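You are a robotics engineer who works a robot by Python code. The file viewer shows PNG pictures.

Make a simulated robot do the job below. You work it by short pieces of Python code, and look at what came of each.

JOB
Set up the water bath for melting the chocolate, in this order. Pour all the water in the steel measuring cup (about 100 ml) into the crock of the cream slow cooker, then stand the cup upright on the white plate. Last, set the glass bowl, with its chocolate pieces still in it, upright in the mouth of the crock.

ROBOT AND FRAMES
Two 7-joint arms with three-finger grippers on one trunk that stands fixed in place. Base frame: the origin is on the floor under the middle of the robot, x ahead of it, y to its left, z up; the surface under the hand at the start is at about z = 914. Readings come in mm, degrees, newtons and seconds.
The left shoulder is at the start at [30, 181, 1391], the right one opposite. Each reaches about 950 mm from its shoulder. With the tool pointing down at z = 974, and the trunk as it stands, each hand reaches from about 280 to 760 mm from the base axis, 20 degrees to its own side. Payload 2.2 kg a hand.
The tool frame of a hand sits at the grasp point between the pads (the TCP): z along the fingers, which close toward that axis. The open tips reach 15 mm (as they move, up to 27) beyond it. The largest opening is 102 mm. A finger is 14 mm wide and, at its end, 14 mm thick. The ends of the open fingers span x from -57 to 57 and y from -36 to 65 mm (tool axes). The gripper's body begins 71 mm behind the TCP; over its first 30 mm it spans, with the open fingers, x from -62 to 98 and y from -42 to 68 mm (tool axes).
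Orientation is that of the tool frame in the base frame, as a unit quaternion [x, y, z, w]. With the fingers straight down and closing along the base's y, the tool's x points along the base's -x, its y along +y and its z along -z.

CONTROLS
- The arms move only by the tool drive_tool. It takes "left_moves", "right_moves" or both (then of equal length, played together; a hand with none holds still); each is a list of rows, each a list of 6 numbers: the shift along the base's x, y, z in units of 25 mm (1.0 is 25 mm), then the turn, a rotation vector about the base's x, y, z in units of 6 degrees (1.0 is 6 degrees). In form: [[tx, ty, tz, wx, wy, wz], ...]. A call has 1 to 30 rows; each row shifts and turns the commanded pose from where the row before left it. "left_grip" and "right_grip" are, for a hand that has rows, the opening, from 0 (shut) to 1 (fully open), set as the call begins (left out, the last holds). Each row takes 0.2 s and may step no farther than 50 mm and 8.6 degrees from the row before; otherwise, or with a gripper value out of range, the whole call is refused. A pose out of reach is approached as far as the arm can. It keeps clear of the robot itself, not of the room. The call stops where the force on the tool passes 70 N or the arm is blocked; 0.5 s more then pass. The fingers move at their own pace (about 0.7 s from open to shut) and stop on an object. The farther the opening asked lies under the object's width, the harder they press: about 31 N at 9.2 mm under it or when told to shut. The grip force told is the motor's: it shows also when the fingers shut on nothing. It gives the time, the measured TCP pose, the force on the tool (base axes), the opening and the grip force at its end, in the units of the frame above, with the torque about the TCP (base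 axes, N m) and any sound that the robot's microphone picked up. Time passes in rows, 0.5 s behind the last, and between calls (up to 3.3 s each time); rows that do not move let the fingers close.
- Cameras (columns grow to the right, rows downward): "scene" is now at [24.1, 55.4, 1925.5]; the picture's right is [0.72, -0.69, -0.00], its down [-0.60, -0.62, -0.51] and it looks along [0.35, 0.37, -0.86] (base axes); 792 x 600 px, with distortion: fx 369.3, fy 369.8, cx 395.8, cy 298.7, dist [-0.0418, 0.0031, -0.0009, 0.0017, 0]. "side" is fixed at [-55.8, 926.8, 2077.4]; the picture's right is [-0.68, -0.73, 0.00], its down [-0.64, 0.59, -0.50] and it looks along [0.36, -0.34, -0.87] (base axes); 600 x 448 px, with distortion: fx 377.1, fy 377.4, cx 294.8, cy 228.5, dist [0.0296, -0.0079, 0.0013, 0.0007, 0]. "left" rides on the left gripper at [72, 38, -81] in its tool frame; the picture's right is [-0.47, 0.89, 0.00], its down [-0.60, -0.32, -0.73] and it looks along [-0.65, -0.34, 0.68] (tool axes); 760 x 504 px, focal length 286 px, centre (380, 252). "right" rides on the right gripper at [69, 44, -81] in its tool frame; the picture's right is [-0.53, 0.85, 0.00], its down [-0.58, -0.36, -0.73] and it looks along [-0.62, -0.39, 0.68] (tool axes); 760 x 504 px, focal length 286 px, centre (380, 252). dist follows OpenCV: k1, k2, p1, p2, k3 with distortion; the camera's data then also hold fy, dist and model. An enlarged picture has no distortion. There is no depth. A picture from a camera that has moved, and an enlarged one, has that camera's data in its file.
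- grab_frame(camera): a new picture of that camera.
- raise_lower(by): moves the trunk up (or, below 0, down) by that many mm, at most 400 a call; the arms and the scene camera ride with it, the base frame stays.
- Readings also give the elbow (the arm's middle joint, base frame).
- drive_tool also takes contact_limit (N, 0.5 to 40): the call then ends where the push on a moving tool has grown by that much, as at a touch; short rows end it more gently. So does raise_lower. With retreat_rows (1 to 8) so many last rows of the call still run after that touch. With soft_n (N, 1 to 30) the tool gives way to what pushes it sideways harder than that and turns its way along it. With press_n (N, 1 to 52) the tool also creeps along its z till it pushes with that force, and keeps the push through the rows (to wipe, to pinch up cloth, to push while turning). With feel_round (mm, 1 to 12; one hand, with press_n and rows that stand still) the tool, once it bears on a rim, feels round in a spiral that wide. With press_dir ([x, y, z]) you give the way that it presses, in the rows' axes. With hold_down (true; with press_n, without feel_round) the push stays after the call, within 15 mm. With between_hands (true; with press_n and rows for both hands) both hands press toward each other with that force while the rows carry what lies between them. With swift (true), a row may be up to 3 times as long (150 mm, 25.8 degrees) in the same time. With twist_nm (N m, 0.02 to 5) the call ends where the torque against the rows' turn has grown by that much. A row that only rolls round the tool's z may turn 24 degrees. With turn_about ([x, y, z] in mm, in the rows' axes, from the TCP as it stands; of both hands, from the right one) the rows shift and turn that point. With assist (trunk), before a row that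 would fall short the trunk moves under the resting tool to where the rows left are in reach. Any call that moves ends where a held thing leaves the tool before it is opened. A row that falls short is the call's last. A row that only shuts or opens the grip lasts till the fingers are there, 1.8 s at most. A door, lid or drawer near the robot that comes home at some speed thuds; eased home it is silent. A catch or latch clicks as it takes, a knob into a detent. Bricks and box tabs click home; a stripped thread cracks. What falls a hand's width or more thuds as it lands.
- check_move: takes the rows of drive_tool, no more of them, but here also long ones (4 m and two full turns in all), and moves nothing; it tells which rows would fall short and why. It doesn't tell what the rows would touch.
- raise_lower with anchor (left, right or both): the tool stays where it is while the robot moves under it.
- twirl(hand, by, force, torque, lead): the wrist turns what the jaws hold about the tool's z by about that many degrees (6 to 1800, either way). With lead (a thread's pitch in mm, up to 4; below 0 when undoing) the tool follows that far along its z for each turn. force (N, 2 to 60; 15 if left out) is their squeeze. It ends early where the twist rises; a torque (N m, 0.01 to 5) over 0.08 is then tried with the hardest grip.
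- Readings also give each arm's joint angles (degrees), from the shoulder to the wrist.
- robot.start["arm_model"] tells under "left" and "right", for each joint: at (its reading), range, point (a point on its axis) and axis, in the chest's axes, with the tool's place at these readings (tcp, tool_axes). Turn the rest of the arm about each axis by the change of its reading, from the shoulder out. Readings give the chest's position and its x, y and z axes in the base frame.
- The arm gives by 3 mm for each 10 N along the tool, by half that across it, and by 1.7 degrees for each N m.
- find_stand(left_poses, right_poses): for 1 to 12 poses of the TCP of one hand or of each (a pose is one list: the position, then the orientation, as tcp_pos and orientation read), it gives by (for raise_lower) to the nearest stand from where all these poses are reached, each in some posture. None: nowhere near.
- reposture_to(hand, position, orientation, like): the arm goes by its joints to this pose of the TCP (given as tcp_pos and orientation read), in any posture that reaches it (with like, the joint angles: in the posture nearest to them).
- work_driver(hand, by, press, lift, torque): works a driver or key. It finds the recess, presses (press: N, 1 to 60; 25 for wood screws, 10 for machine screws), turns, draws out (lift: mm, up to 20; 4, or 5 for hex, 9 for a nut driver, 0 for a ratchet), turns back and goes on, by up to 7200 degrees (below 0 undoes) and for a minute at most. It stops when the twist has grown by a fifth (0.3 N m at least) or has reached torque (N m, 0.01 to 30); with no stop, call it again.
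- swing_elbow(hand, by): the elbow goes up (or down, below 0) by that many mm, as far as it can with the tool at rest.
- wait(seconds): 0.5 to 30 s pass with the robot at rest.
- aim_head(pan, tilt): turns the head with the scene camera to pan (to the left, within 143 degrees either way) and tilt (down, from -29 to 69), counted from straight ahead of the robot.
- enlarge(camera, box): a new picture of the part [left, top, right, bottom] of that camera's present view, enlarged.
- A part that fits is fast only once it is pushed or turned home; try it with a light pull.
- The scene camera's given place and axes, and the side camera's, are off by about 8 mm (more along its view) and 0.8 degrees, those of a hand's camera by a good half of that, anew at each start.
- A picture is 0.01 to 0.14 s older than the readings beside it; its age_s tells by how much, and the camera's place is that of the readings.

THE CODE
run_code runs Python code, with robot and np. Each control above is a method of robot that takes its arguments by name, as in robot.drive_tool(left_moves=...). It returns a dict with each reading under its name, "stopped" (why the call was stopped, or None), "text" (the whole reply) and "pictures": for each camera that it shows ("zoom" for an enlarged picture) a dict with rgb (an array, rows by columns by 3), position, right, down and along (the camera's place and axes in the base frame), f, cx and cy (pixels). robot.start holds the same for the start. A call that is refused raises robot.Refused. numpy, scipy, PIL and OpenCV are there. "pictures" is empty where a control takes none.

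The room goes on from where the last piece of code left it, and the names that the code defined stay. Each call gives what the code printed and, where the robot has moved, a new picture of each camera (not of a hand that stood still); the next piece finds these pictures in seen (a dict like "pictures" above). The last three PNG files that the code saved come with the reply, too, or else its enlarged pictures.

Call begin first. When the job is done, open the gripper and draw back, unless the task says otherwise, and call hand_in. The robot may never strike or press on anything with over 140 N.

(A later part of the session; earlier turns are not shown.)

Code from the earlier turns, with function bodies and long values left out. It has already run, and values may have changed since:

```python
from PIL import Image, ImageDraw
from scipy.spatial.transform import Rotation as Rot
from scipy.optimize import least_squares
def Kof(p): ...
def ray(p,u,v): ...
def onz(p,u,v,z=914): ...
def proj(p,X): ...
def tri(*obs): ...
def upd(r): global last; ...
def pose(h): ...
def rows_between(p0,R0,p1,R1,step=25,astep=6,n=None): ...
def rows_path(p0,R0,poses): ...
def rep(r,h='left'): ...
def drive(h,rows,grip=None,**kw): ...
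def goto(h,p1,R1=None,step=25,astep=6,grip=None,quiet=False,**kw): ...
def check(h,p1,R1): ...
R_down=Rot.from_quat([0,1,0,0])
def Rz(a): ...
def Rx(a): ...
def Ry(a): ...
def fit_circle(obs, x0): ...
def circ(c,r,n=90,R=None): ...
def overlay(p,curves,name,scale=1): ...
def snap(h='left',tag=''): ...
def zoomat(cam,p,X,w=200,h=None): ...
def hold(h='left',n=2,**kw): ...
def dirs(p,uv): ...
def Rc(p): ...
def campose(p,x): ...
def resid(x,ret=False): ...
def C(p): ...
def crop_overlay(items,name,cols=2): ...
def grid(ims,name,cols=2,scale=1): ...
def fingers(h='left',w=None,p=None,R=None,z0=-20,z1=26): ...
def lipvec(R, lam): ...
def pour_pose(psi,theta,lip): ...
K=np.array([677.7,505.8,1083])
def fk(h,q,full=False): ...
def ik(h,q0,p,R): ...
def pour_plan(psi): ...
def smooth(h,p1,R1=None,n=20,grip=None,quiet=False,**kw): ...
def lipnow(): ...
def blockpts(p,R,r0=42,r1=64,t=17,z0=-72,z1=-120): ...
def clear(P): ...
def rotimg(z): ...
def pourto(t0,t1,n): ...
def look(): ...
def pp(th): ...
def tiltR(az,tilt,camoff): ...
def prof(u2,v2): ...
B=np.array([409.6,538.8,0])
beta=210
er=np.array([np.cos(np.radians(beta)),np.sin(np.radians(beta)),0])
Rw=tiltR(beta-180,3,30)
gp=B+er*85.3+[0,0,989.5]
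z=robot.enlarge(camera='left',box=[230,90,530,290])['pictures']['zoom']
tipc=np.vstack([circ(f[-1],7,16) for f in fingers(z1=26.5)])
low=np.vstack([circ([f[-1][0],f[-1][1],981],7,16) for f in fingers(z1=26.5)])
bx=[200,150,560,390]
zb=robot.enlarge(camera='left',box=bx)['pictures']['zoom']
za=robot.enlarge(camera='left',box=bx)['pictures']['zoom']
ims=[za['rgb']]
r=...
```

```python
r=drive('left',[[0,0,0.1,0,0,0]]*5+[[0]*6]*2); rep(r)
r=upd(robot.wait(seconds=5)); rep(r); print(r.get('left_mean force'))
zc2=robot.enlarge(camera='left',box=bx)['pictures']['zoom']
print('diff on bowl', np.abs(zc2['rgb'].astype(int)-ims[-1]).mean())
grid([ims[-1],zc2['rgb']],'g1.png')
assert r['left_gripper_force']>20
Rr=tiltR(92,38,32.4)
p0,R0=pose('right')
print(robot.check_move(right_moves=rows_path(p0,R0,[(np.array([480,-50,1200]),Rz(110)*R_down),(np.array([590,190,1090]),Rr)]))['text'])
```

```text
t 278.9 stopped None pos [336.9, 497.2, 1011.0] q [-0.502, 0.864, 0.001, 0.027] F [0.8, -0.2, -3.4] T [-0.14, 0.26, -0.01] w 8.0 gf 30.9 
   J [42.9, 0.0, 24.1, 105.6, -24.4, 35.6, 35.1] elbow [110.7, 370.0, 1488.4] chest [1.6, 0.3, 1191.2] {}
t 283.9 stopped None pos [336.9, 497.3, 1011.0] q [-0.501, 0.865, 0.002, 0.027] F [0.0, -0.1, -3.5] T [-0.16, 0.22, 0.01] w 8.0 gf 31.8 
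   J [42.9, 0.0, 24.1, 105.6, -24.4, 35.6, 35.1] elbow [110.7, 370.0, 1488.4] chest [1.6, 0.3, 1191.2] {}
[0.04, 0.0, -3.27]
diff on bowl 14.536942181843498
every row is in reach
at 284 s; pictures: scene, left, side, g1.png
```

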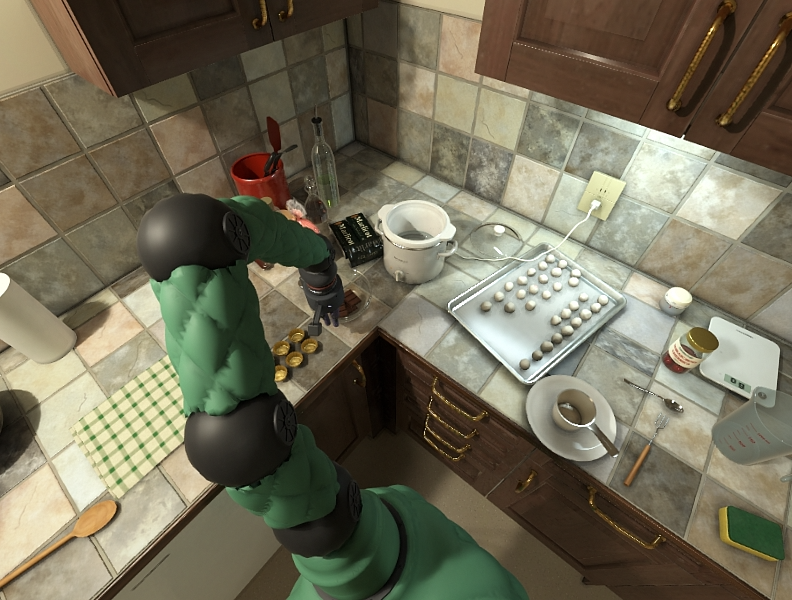

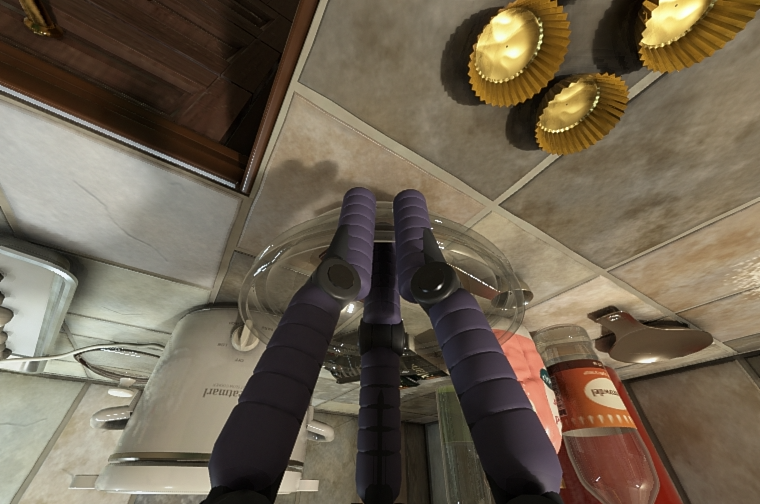

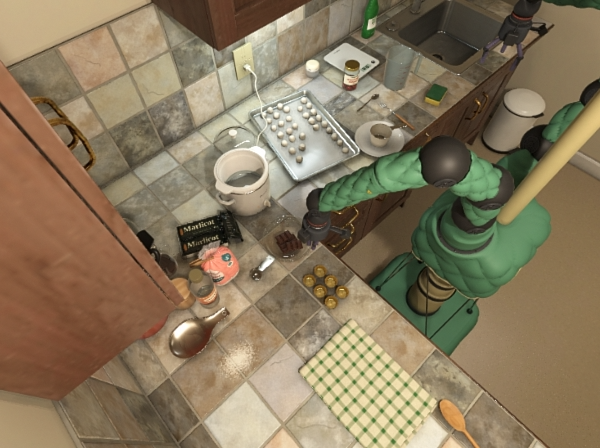

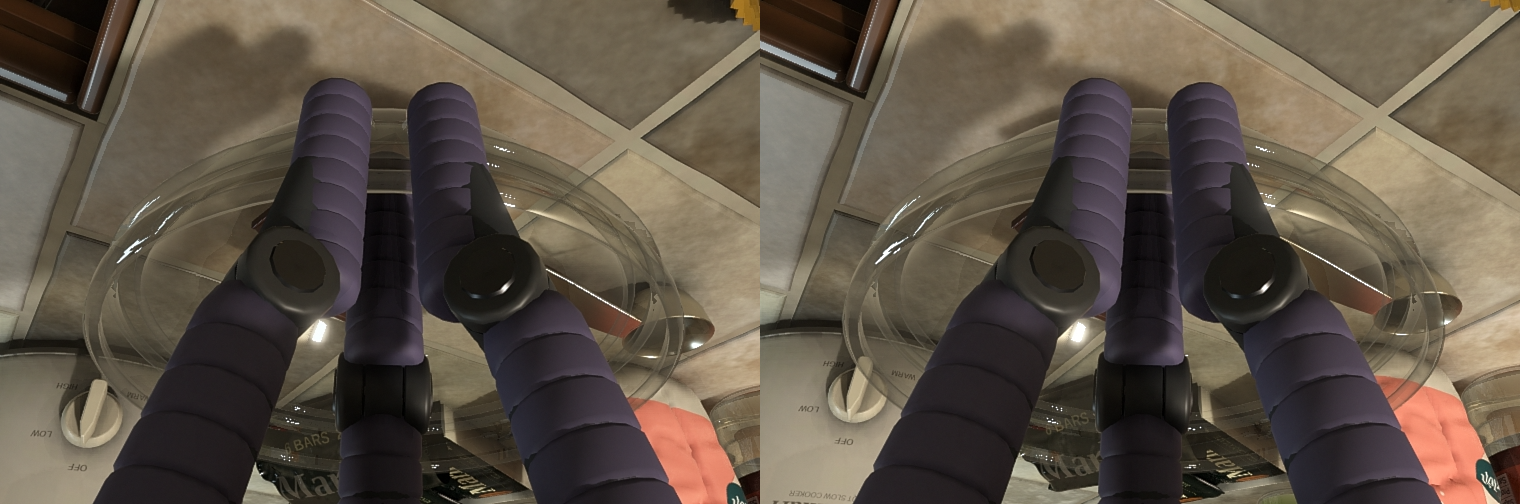

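```python
goto('right',[480,-50,1200],Rz(110)*R_down,step=22)
goto('right',[590,190,1090],Rr,step=15,astep=4); hold('right')
p,R=pose('left')
r=smooth('left',[p[0]+5,p[1]-15,1190],R,n=26)
assert not r['stopped'] and r['left_gripper_force']>20
r=smooth('left',[470,470,1190],R,n=20); hold()
pr=robot.grab_frame(camera='right')['pictures']['right']
z=zoomat('right',pr,[600,510,1130],330); Image.fromarray(rotimg(z)).resize((1330,882),Image.LANCZOS).save('a.png')
zc2=robot.enlarge(camera='left',box=bx)['pictures']['zoom']; zc2['tool']=pose('left')
Image.fromarray(zc2['rgb']).resize((1520,1008),Image.LANCZOS).save('b.png')
```

```text
t 288.8 stopped None pos [481.2, -46.0, 1199.4] q [0.818, -0.575, 0.002, -0.001] F [0.5, 0.4, 0.7] T [-0.01, 0.01, 0.0] w 99.6 gf 0.0 
   J [-24.7, 14.4, 17.0, 89.5, -19.6, 68.6, -76.5] elbow [186.9, -222.9, 1520.8] chest [4.1, 1.7, 1190.9] {}
t 293.1 stopped None pos [588.6, 189.2, 1089.3] q [0.838, -0.44, -0.163, -0.28] F [0.0, -0.6, 0.0] T [-0.06, 0.01, 0.02] w 99.6 gf 0.1 
   J [-23.2, 44.8, 19.0, 64.7, 23.1, 48.0, -116.2] elbow [320.7, -123.6, 1405.8] chest [3.4, 2.5, 1193.0] {}
t 299.8 stopped None pos [339.7, 480.2, 1192.8] q [-0.501, 0.865, 0.002, 0.027] F [-1.1, -0.8, -3.9] T [-0.19, 0.22, 0.0] w 8.0 gf 31.2 
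   J [33.2, -11.0, 13.4, 102.8, -18.9, 61.4, 33.8] elbow [37.9, 310.5, 1540.6] chest [3.2, 2.2, 1192.9] {}
t 304.2 stopped None pos [472.6, 470.2, 1188.3] q [-0.501, 0.865, 0.002, 0.026] F [0.1, 0.0, -3.8] T [-0.14, 0.24, -0.02] w 8.0 gf 30.9 
   J [23.4, 7.3, 11.5, 84.2, -20.6, 66.7, 42.9] elbow [139.9, 345.1, 1507.9] chest [3.9, 2.3, 1192.9] {}
at 305 s; pictures: scene, right, left, side, a.png, b.png
```

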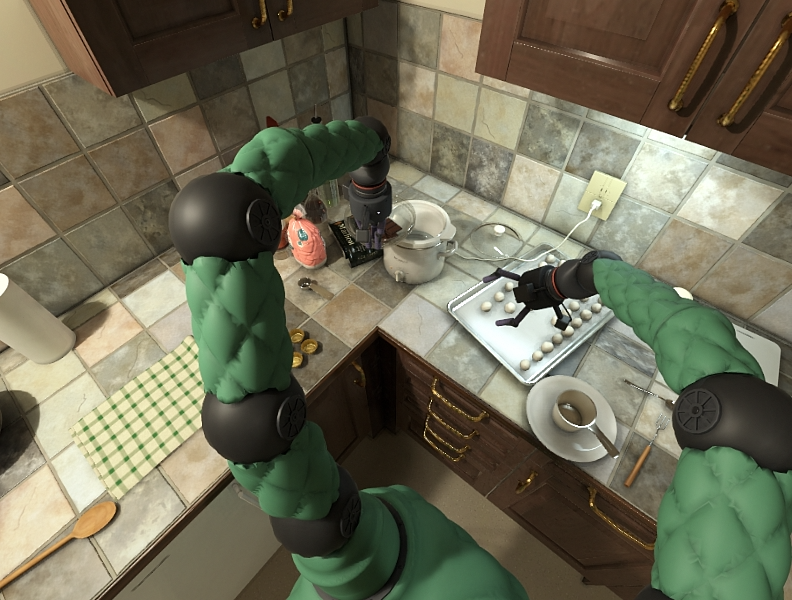

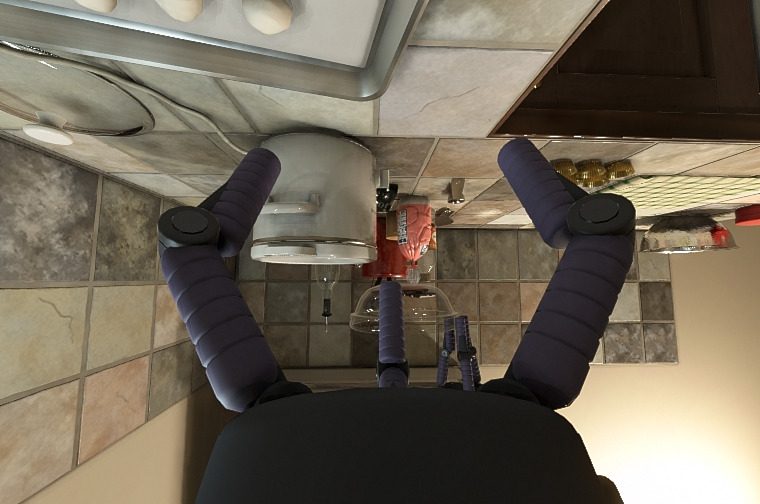

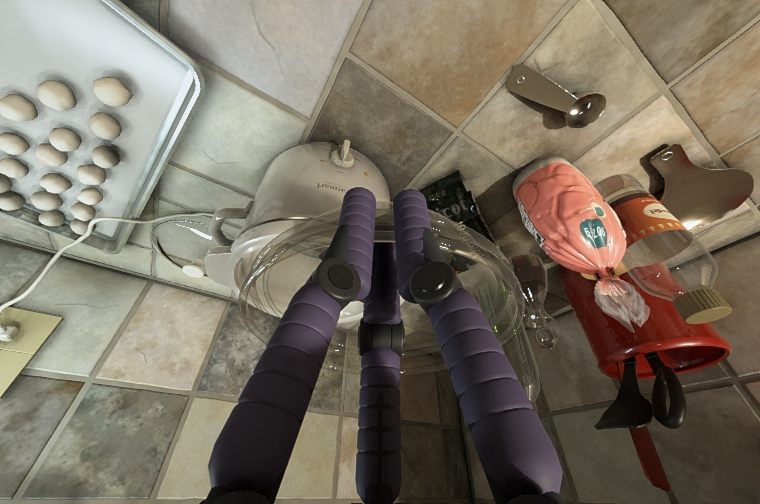

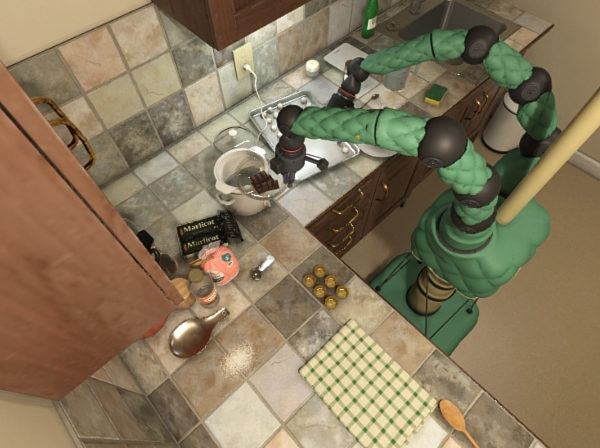

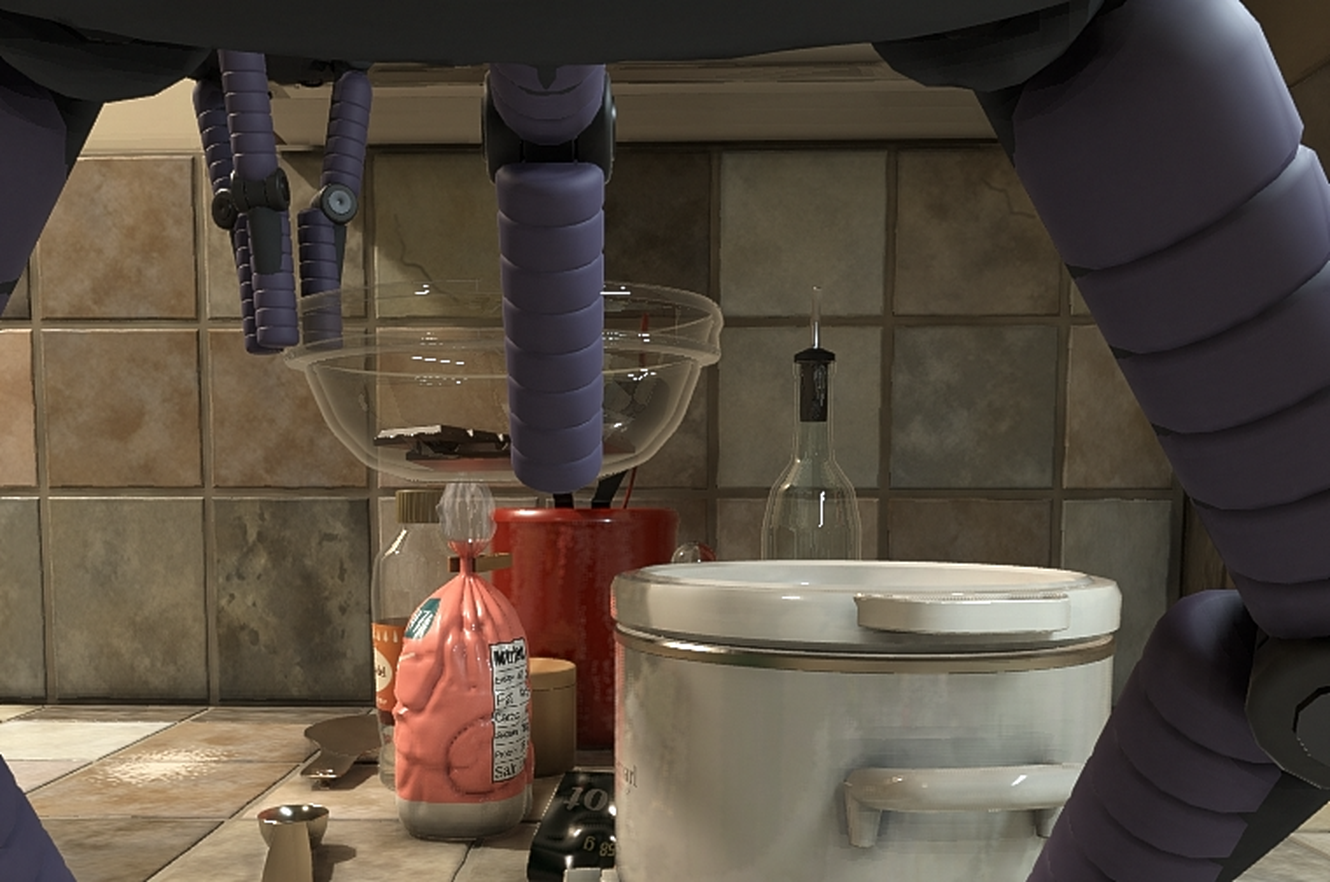

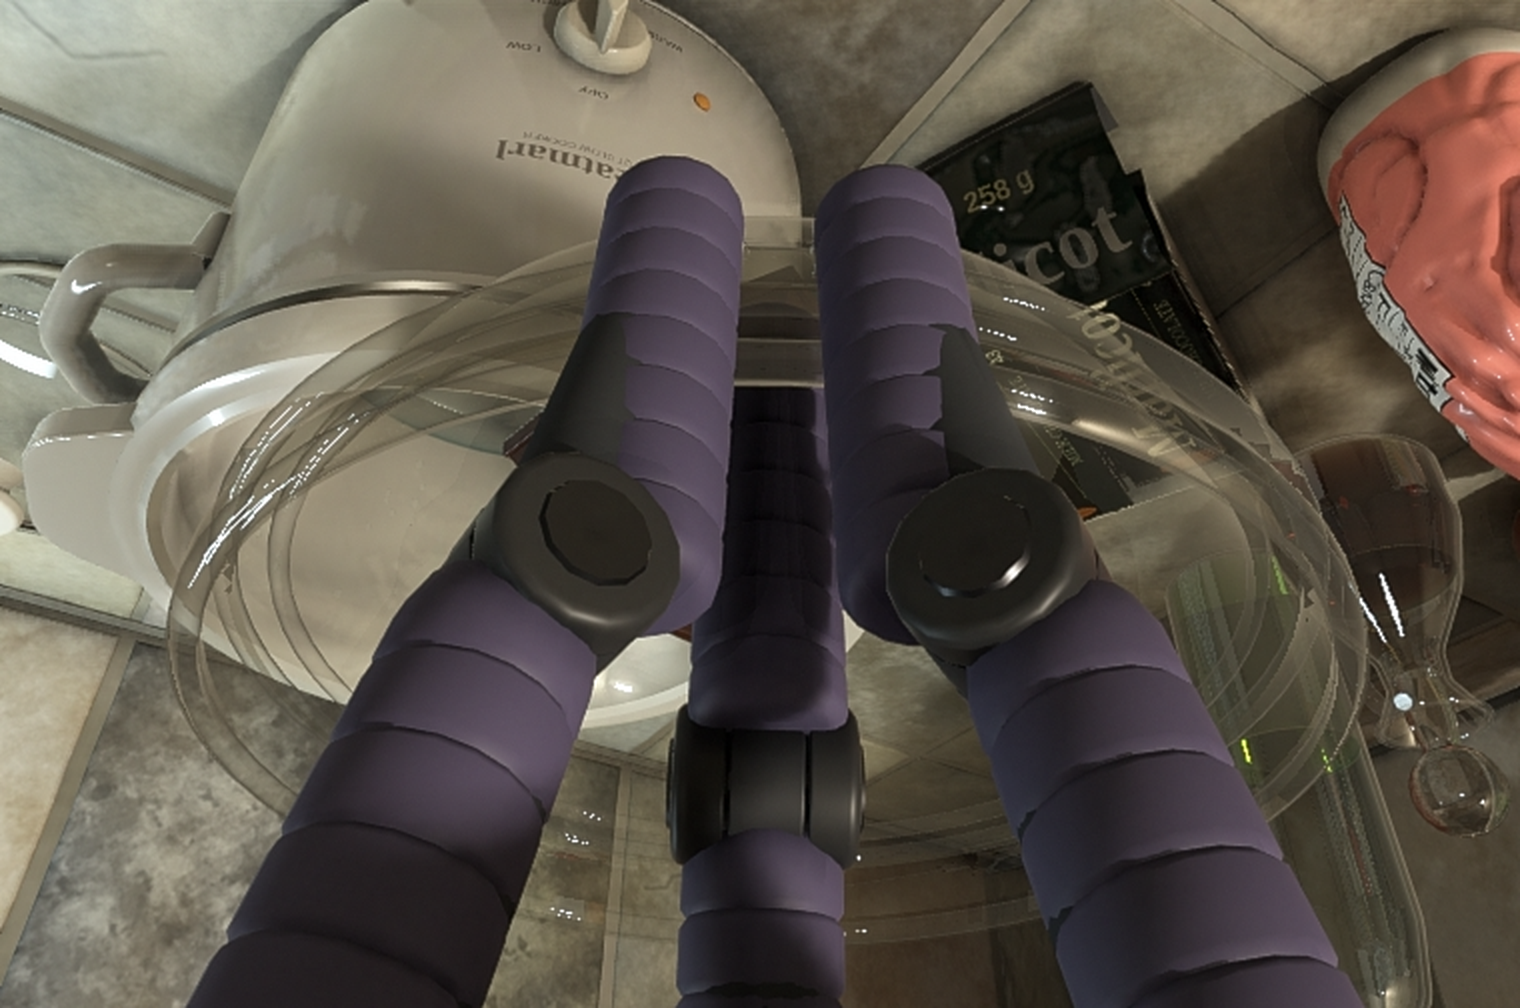

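```python
zq=C(zc2); tp_,tR_=zc2['tool']
def s2(pts,s): return [((a+.5)/s-.5,(b+.5)/s-.5) for a,b in pts]
topp=s2([(168,640),(200,740),(275,820),(1368,665),(1340,755),(1262,825),(900,942),(1010,925)],2)
lowp=s2([(780,217),(560,250),(400,335),(300,410),(1000,265),(1150,345),(1240,420)],2)
def bowlfit(x):
    c=x[:3]; Rb_=Rot.from_rotvec([x[3],x[4],0],degrees=True); n=Rb_.apply([0,0,1]); out=[]
    for pts,dz,rad in ((topp,-3,84.2),(lowp,-18.5,83.5)):
        for a,b in pts:
            o,d=ray(zq,a,b); c2=c+n*dz; X=o+d*np.dot(c2-o,n)/np.dot(d,n); out.append(np.linalg.norm(X-c2)-rad)
    near=c+Rb_.apply(er*81.7); t=tR_.inv().apply(near-tp_)
    out+=[(t[2]-7.0)/1.5,(np.dot(near-tp_,er)+3.0)/1.0]
    return out
s=least_squares(bowlfit,np.r_[tp_-er*85.3+[0,0,-5],0,0]); print(s.x,s.x[:3]-tp_,np.round(s.fun,1))
bc_t=tR_.inv().apply(s.x[:3]-tp_); bR_t=tR_.inv()*Rot.from_rotvec([s.x[3],s.x[4],0],degrees=True)
def bowlcur(tp,tR):
    c=tp+tR.apply(bc_t); Rb_=tR*bR_t; n=Rb_.apply([0,0,1])
    return [circ(c-3*n,84.2,120,Rb_),circ(c-18.5*n,83.5,120,Rb_),circ(c-67*n,30,40,Rb_)]
overlay(zq,bowlcur(tp_,tR_)+[circ(K,78,120),circ(K+[0,0,-3],93,120)],'o1.png',2)
overlay(z,bowlcur(tp_,tR_)+[circ(K,78,120),circ(K+[0,0,-3],93,120)],'o2.png',1.75)
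```

```text
[ 543.589  516.481 1185.218    1.368   -2.199] [71.089 46.081 -3.182] [ 0.   0.   0.9 -0.1  1.3  0.7 -0.8 -0.3  3.4  1.9 -1.8 -2.3  0.9 -1.8 -2.7  0.   0. ]
at 305 s; pictures: o1.png, o2.png
```

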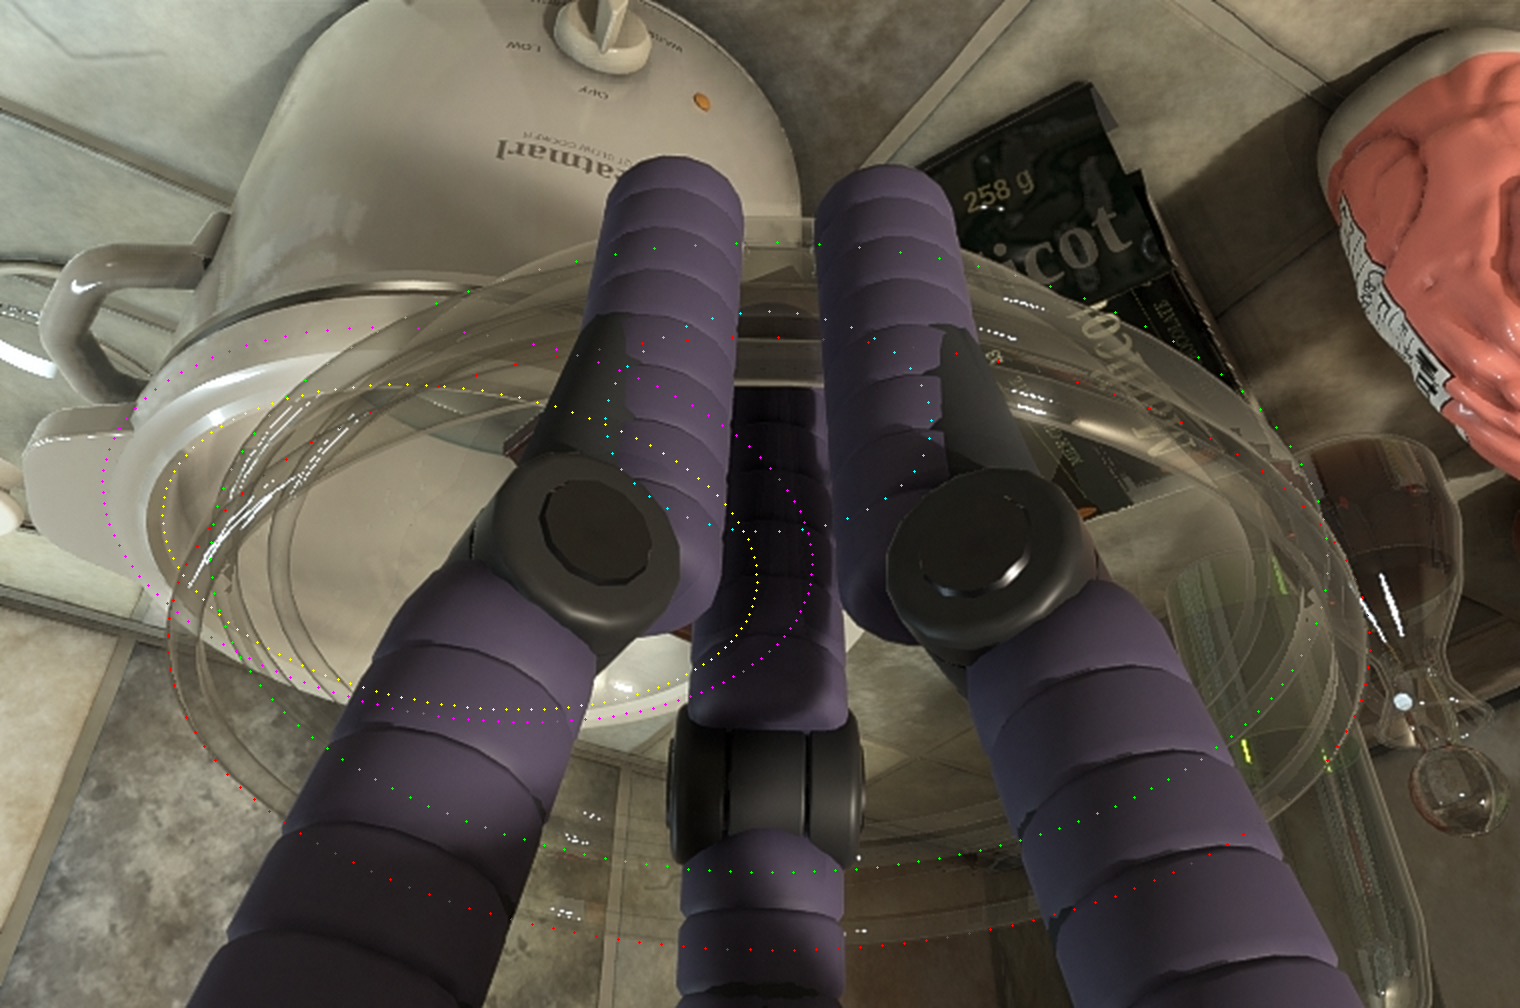

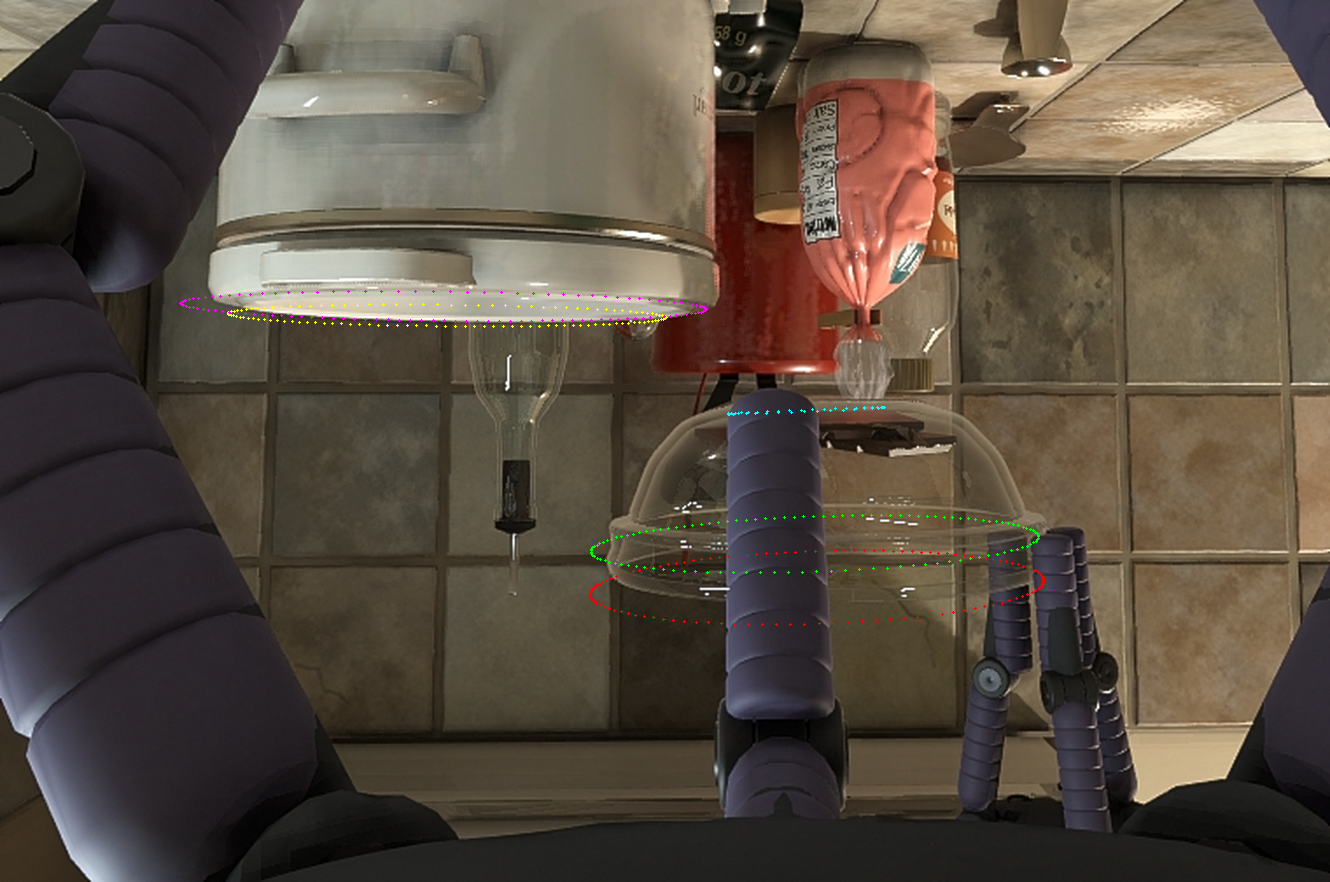

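```python
Rl=Rot.from_rotvec([-1.15,1.9,0],degrees=True)*tR_
def tcp_for(c): return np.array(c)-Rl.apply(bc_t)
r=smooth('left',tcp_for([K[0],K[1],1180]),Rl,n=22)
assert not r['stopped'] and r['left_gripper_force']>20
r=goto('left',tcp_for([K[0],K[1],1135]),Rl,step=4,contact_limit=3); r=hold(n=3); rep(r)
zc2=robot.enlarge(camera='left',box=[180,130,580,396])['pictures']['zoom']
overlay(C(zc2),bowlcur(*pose('left'))[:2]+[circ(K,78,120),circ(K+[0,0,-4],91,120)],'o1.png',2)
pr=robot.grab_frame(camera='right')['pictures']['right']
z=zoomat('right',pr,[665,505,1105],190); Image.fromarray(rotimg(z)).resize((1330,882),Image.LANCZOS).save('a.png')
ps=robot.grab_frame(camera='side')['pictures']['side']; z2_=zoomat('side',ps,[672,505,1085],100); Image.fromarray(z2_['rgb']).resize((1200,896),Image.LANCZOS).save('b.png')
```

```text
t 309.5 stopped None pos [606.3, 460.6, 1187.5] q [-0.503, 0.864, 0.002, 0.008] F [0.0, 0.6, -3.1] T [-0.15, 0.23, 0.0] w 8.0 gf 30.6 
   J [17.5, 33.9, 3.7, 54.4, -19.8, 81.1, 44.6] elbow [264.8, 348.5, 1431.5] chest [3.6, 2.2, 1191.5] {}
t 312.6 stopped None pos [605.9, 457.4, 1140.5] q [-0.499, 0.866, 0.002, 0.007] F [0.2, 0.8, -3.1] T [-0.11, 0.26, 0.02] w 8.0 gf 30.7 
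   J [18.8, 33.2, 6.9, 58.3, -20.1, 74.8, 45.1] elbow [267.0, 353.0, 1425.2] chest [3.4, 2.2, 1191.5] {}
t 313.2 stopped None pos [606.1, 457.5, 1140.6] q [-0.499, 0.866, 0.002, 0.008] F [-1.0, 0.3, -3.5] T [-0.14, 0.23, -0.01] w 8.0 gf 30.7 
   J [18.8, 33.2, 6.9, 58.3, -20.1, 74.8, 45.1] elbow [267.0, 353.0, 1425.2] chest [3.4, 2.2, 1191.5] {}
at 313 s; pictures: scene, left, side, o1.png, a.png, b.png
```

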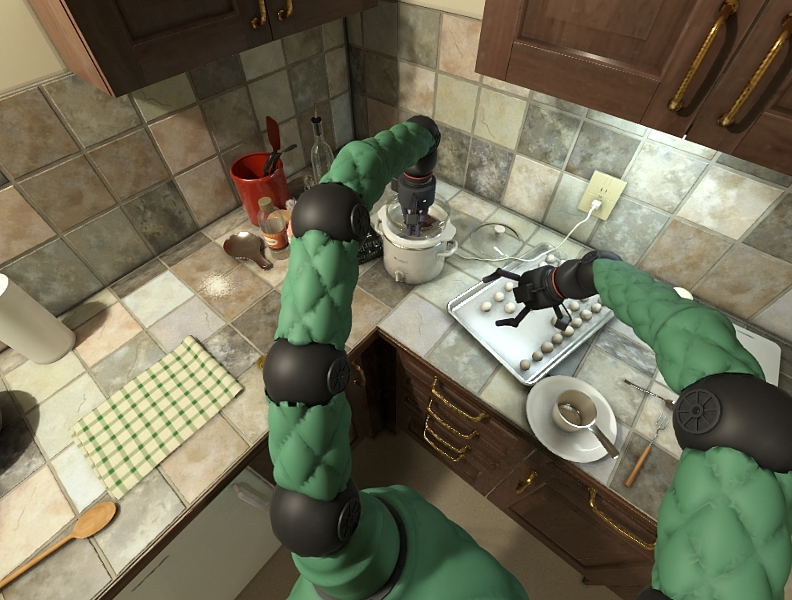

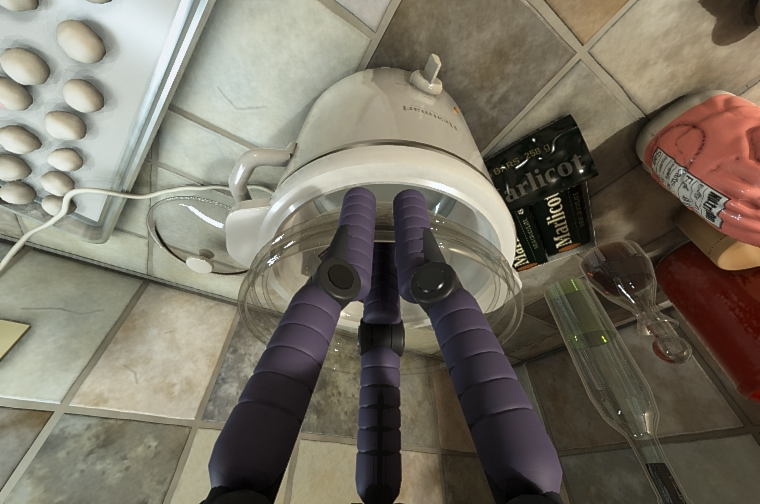

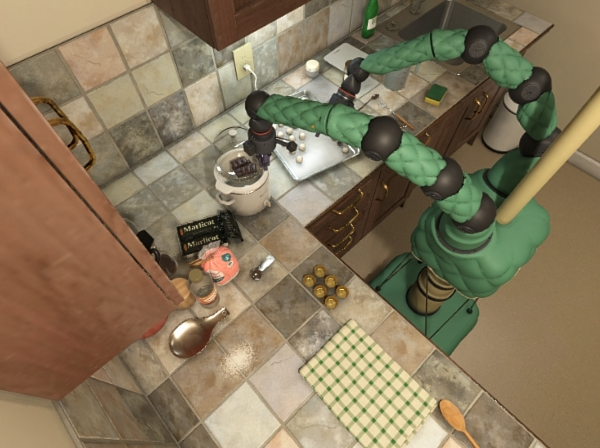

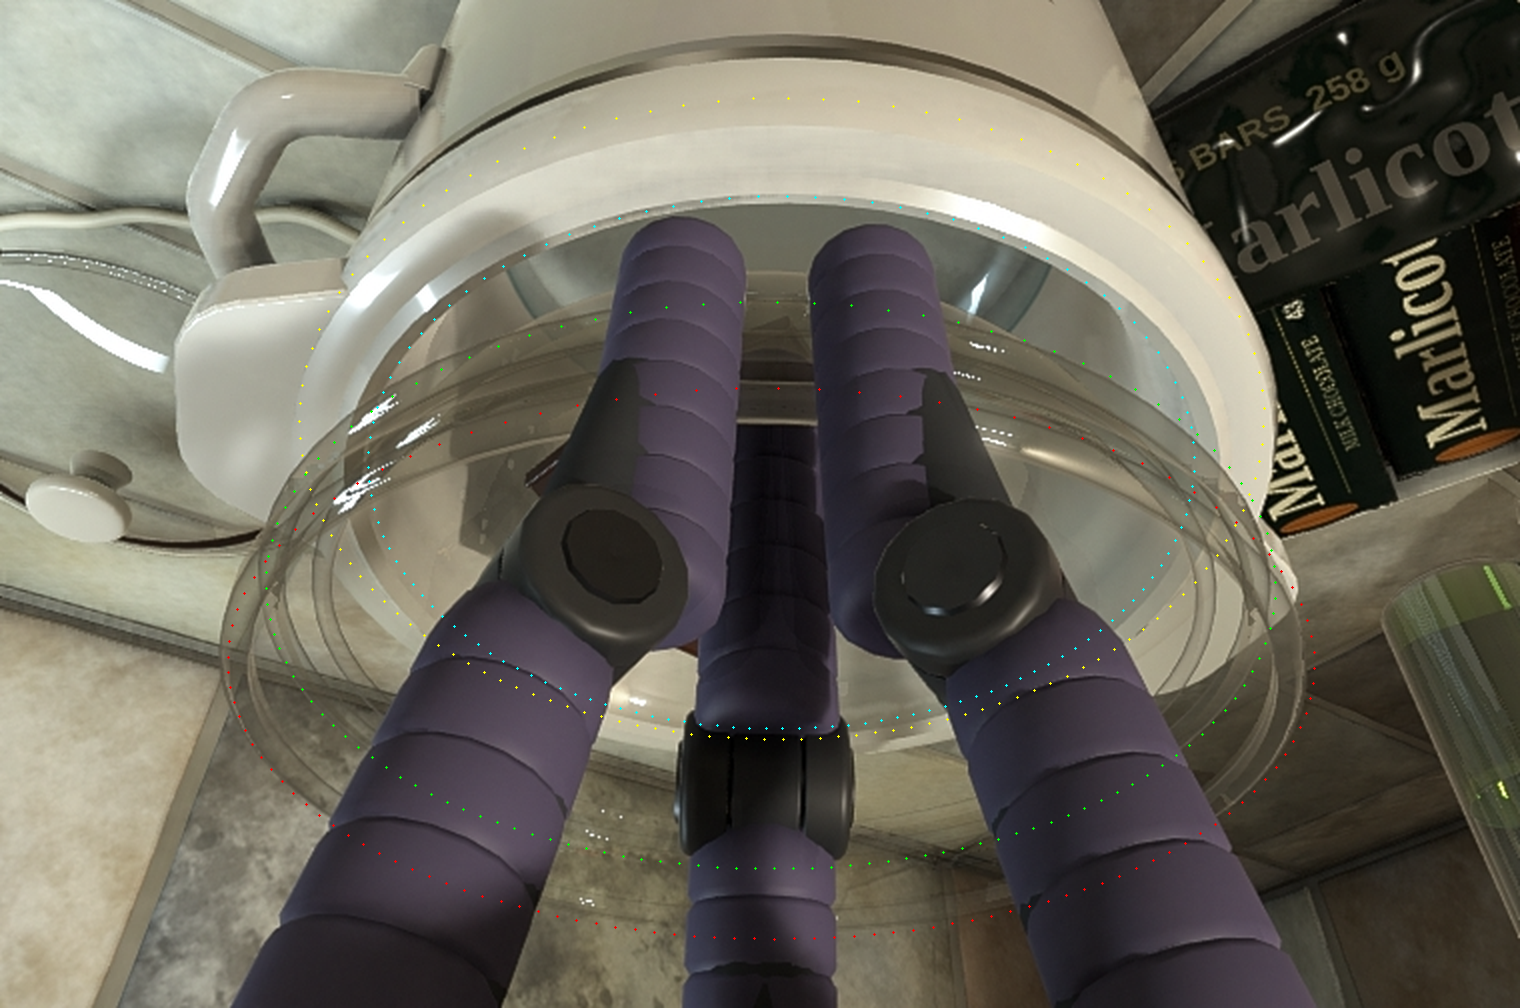

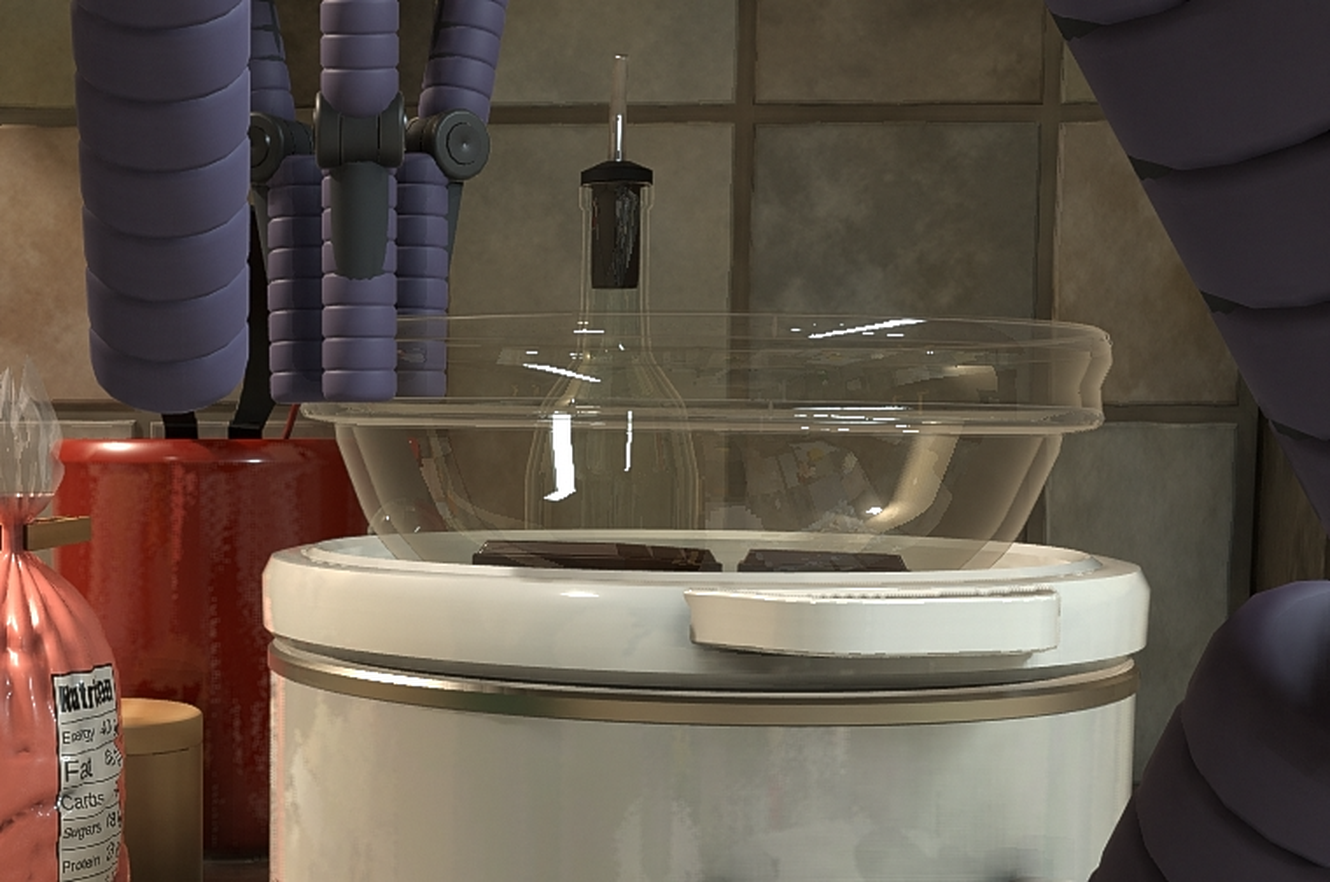

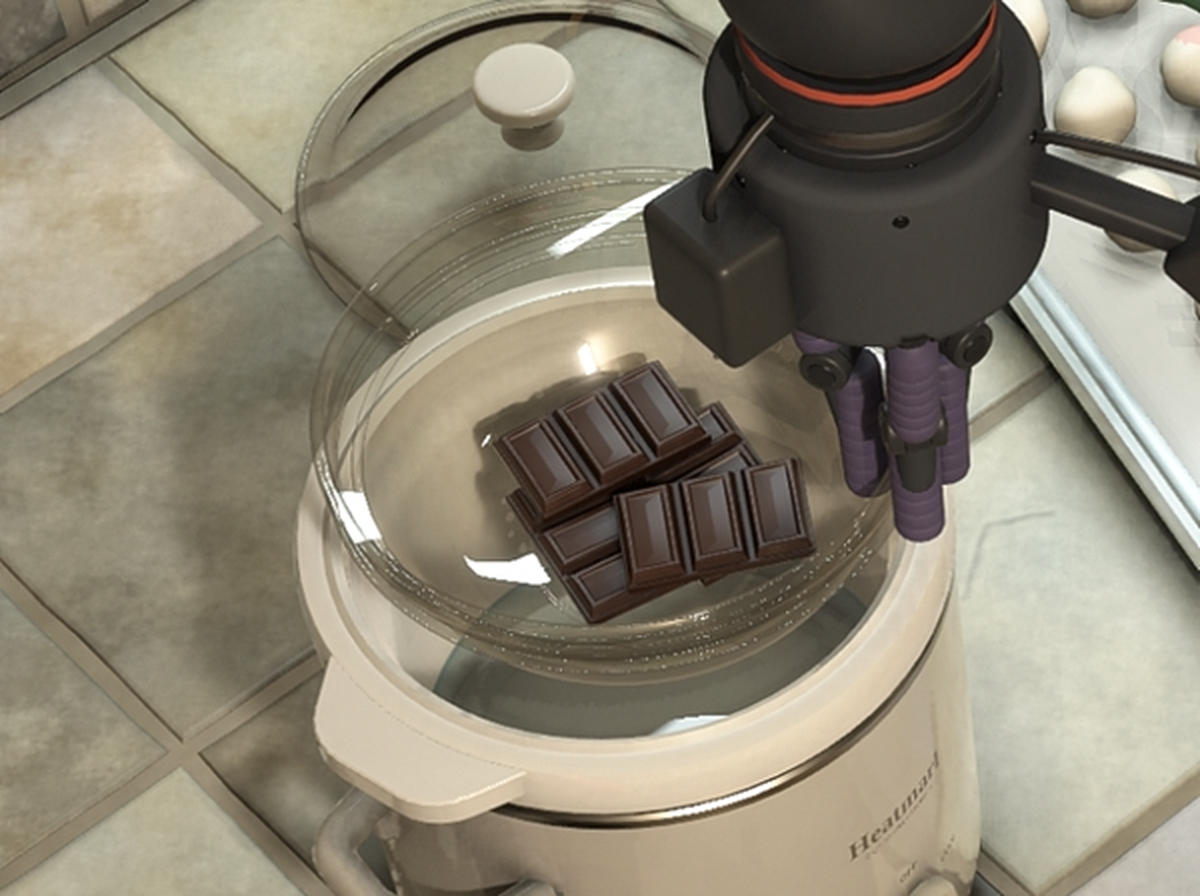

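```python
r=drive('left',[[0.004,0.07,0,0,0,0]]*2)
r=drive('left',[[0,0,-0.08,0,0,0]]*10+[[0]*6]*3,contact_limit=2.5); rep(r); print(r.get('left_mean force'))
zc2=robot.enlarge(camera='left',box=[180,130,580,396])['pictures']['zoom']
Image.fromarray(zc2['rgb']).resize((1330,882),Image.LANCZOS).save('b.png')
z=zoomat('right',pr,[665,505,1105],190); Image.fromarray(rotimg(z)).resize((1330,882),Image.LANCZOS).save('a.png')
```

```text
t 316.9 stopped None pos [605.6, 461.3, 1121.6] q [-0.499, 0.866, 0.002, 0.008] F [0.6, 0.6, -3.2] T [-0.15, 0.24, -0.03] w 8.0 gf 30.2 
   J [19.7, 33.7, 7.7, 58.8, -20.2, 72.7, 44.9] elbow [272.5, 356.3, 1417.6] chest [3.4, 2.3, 1191.5] {}
[0.06, -0.13, -3.47]
at 317 s; pictures: scene, left, side, b.png, a.png
```

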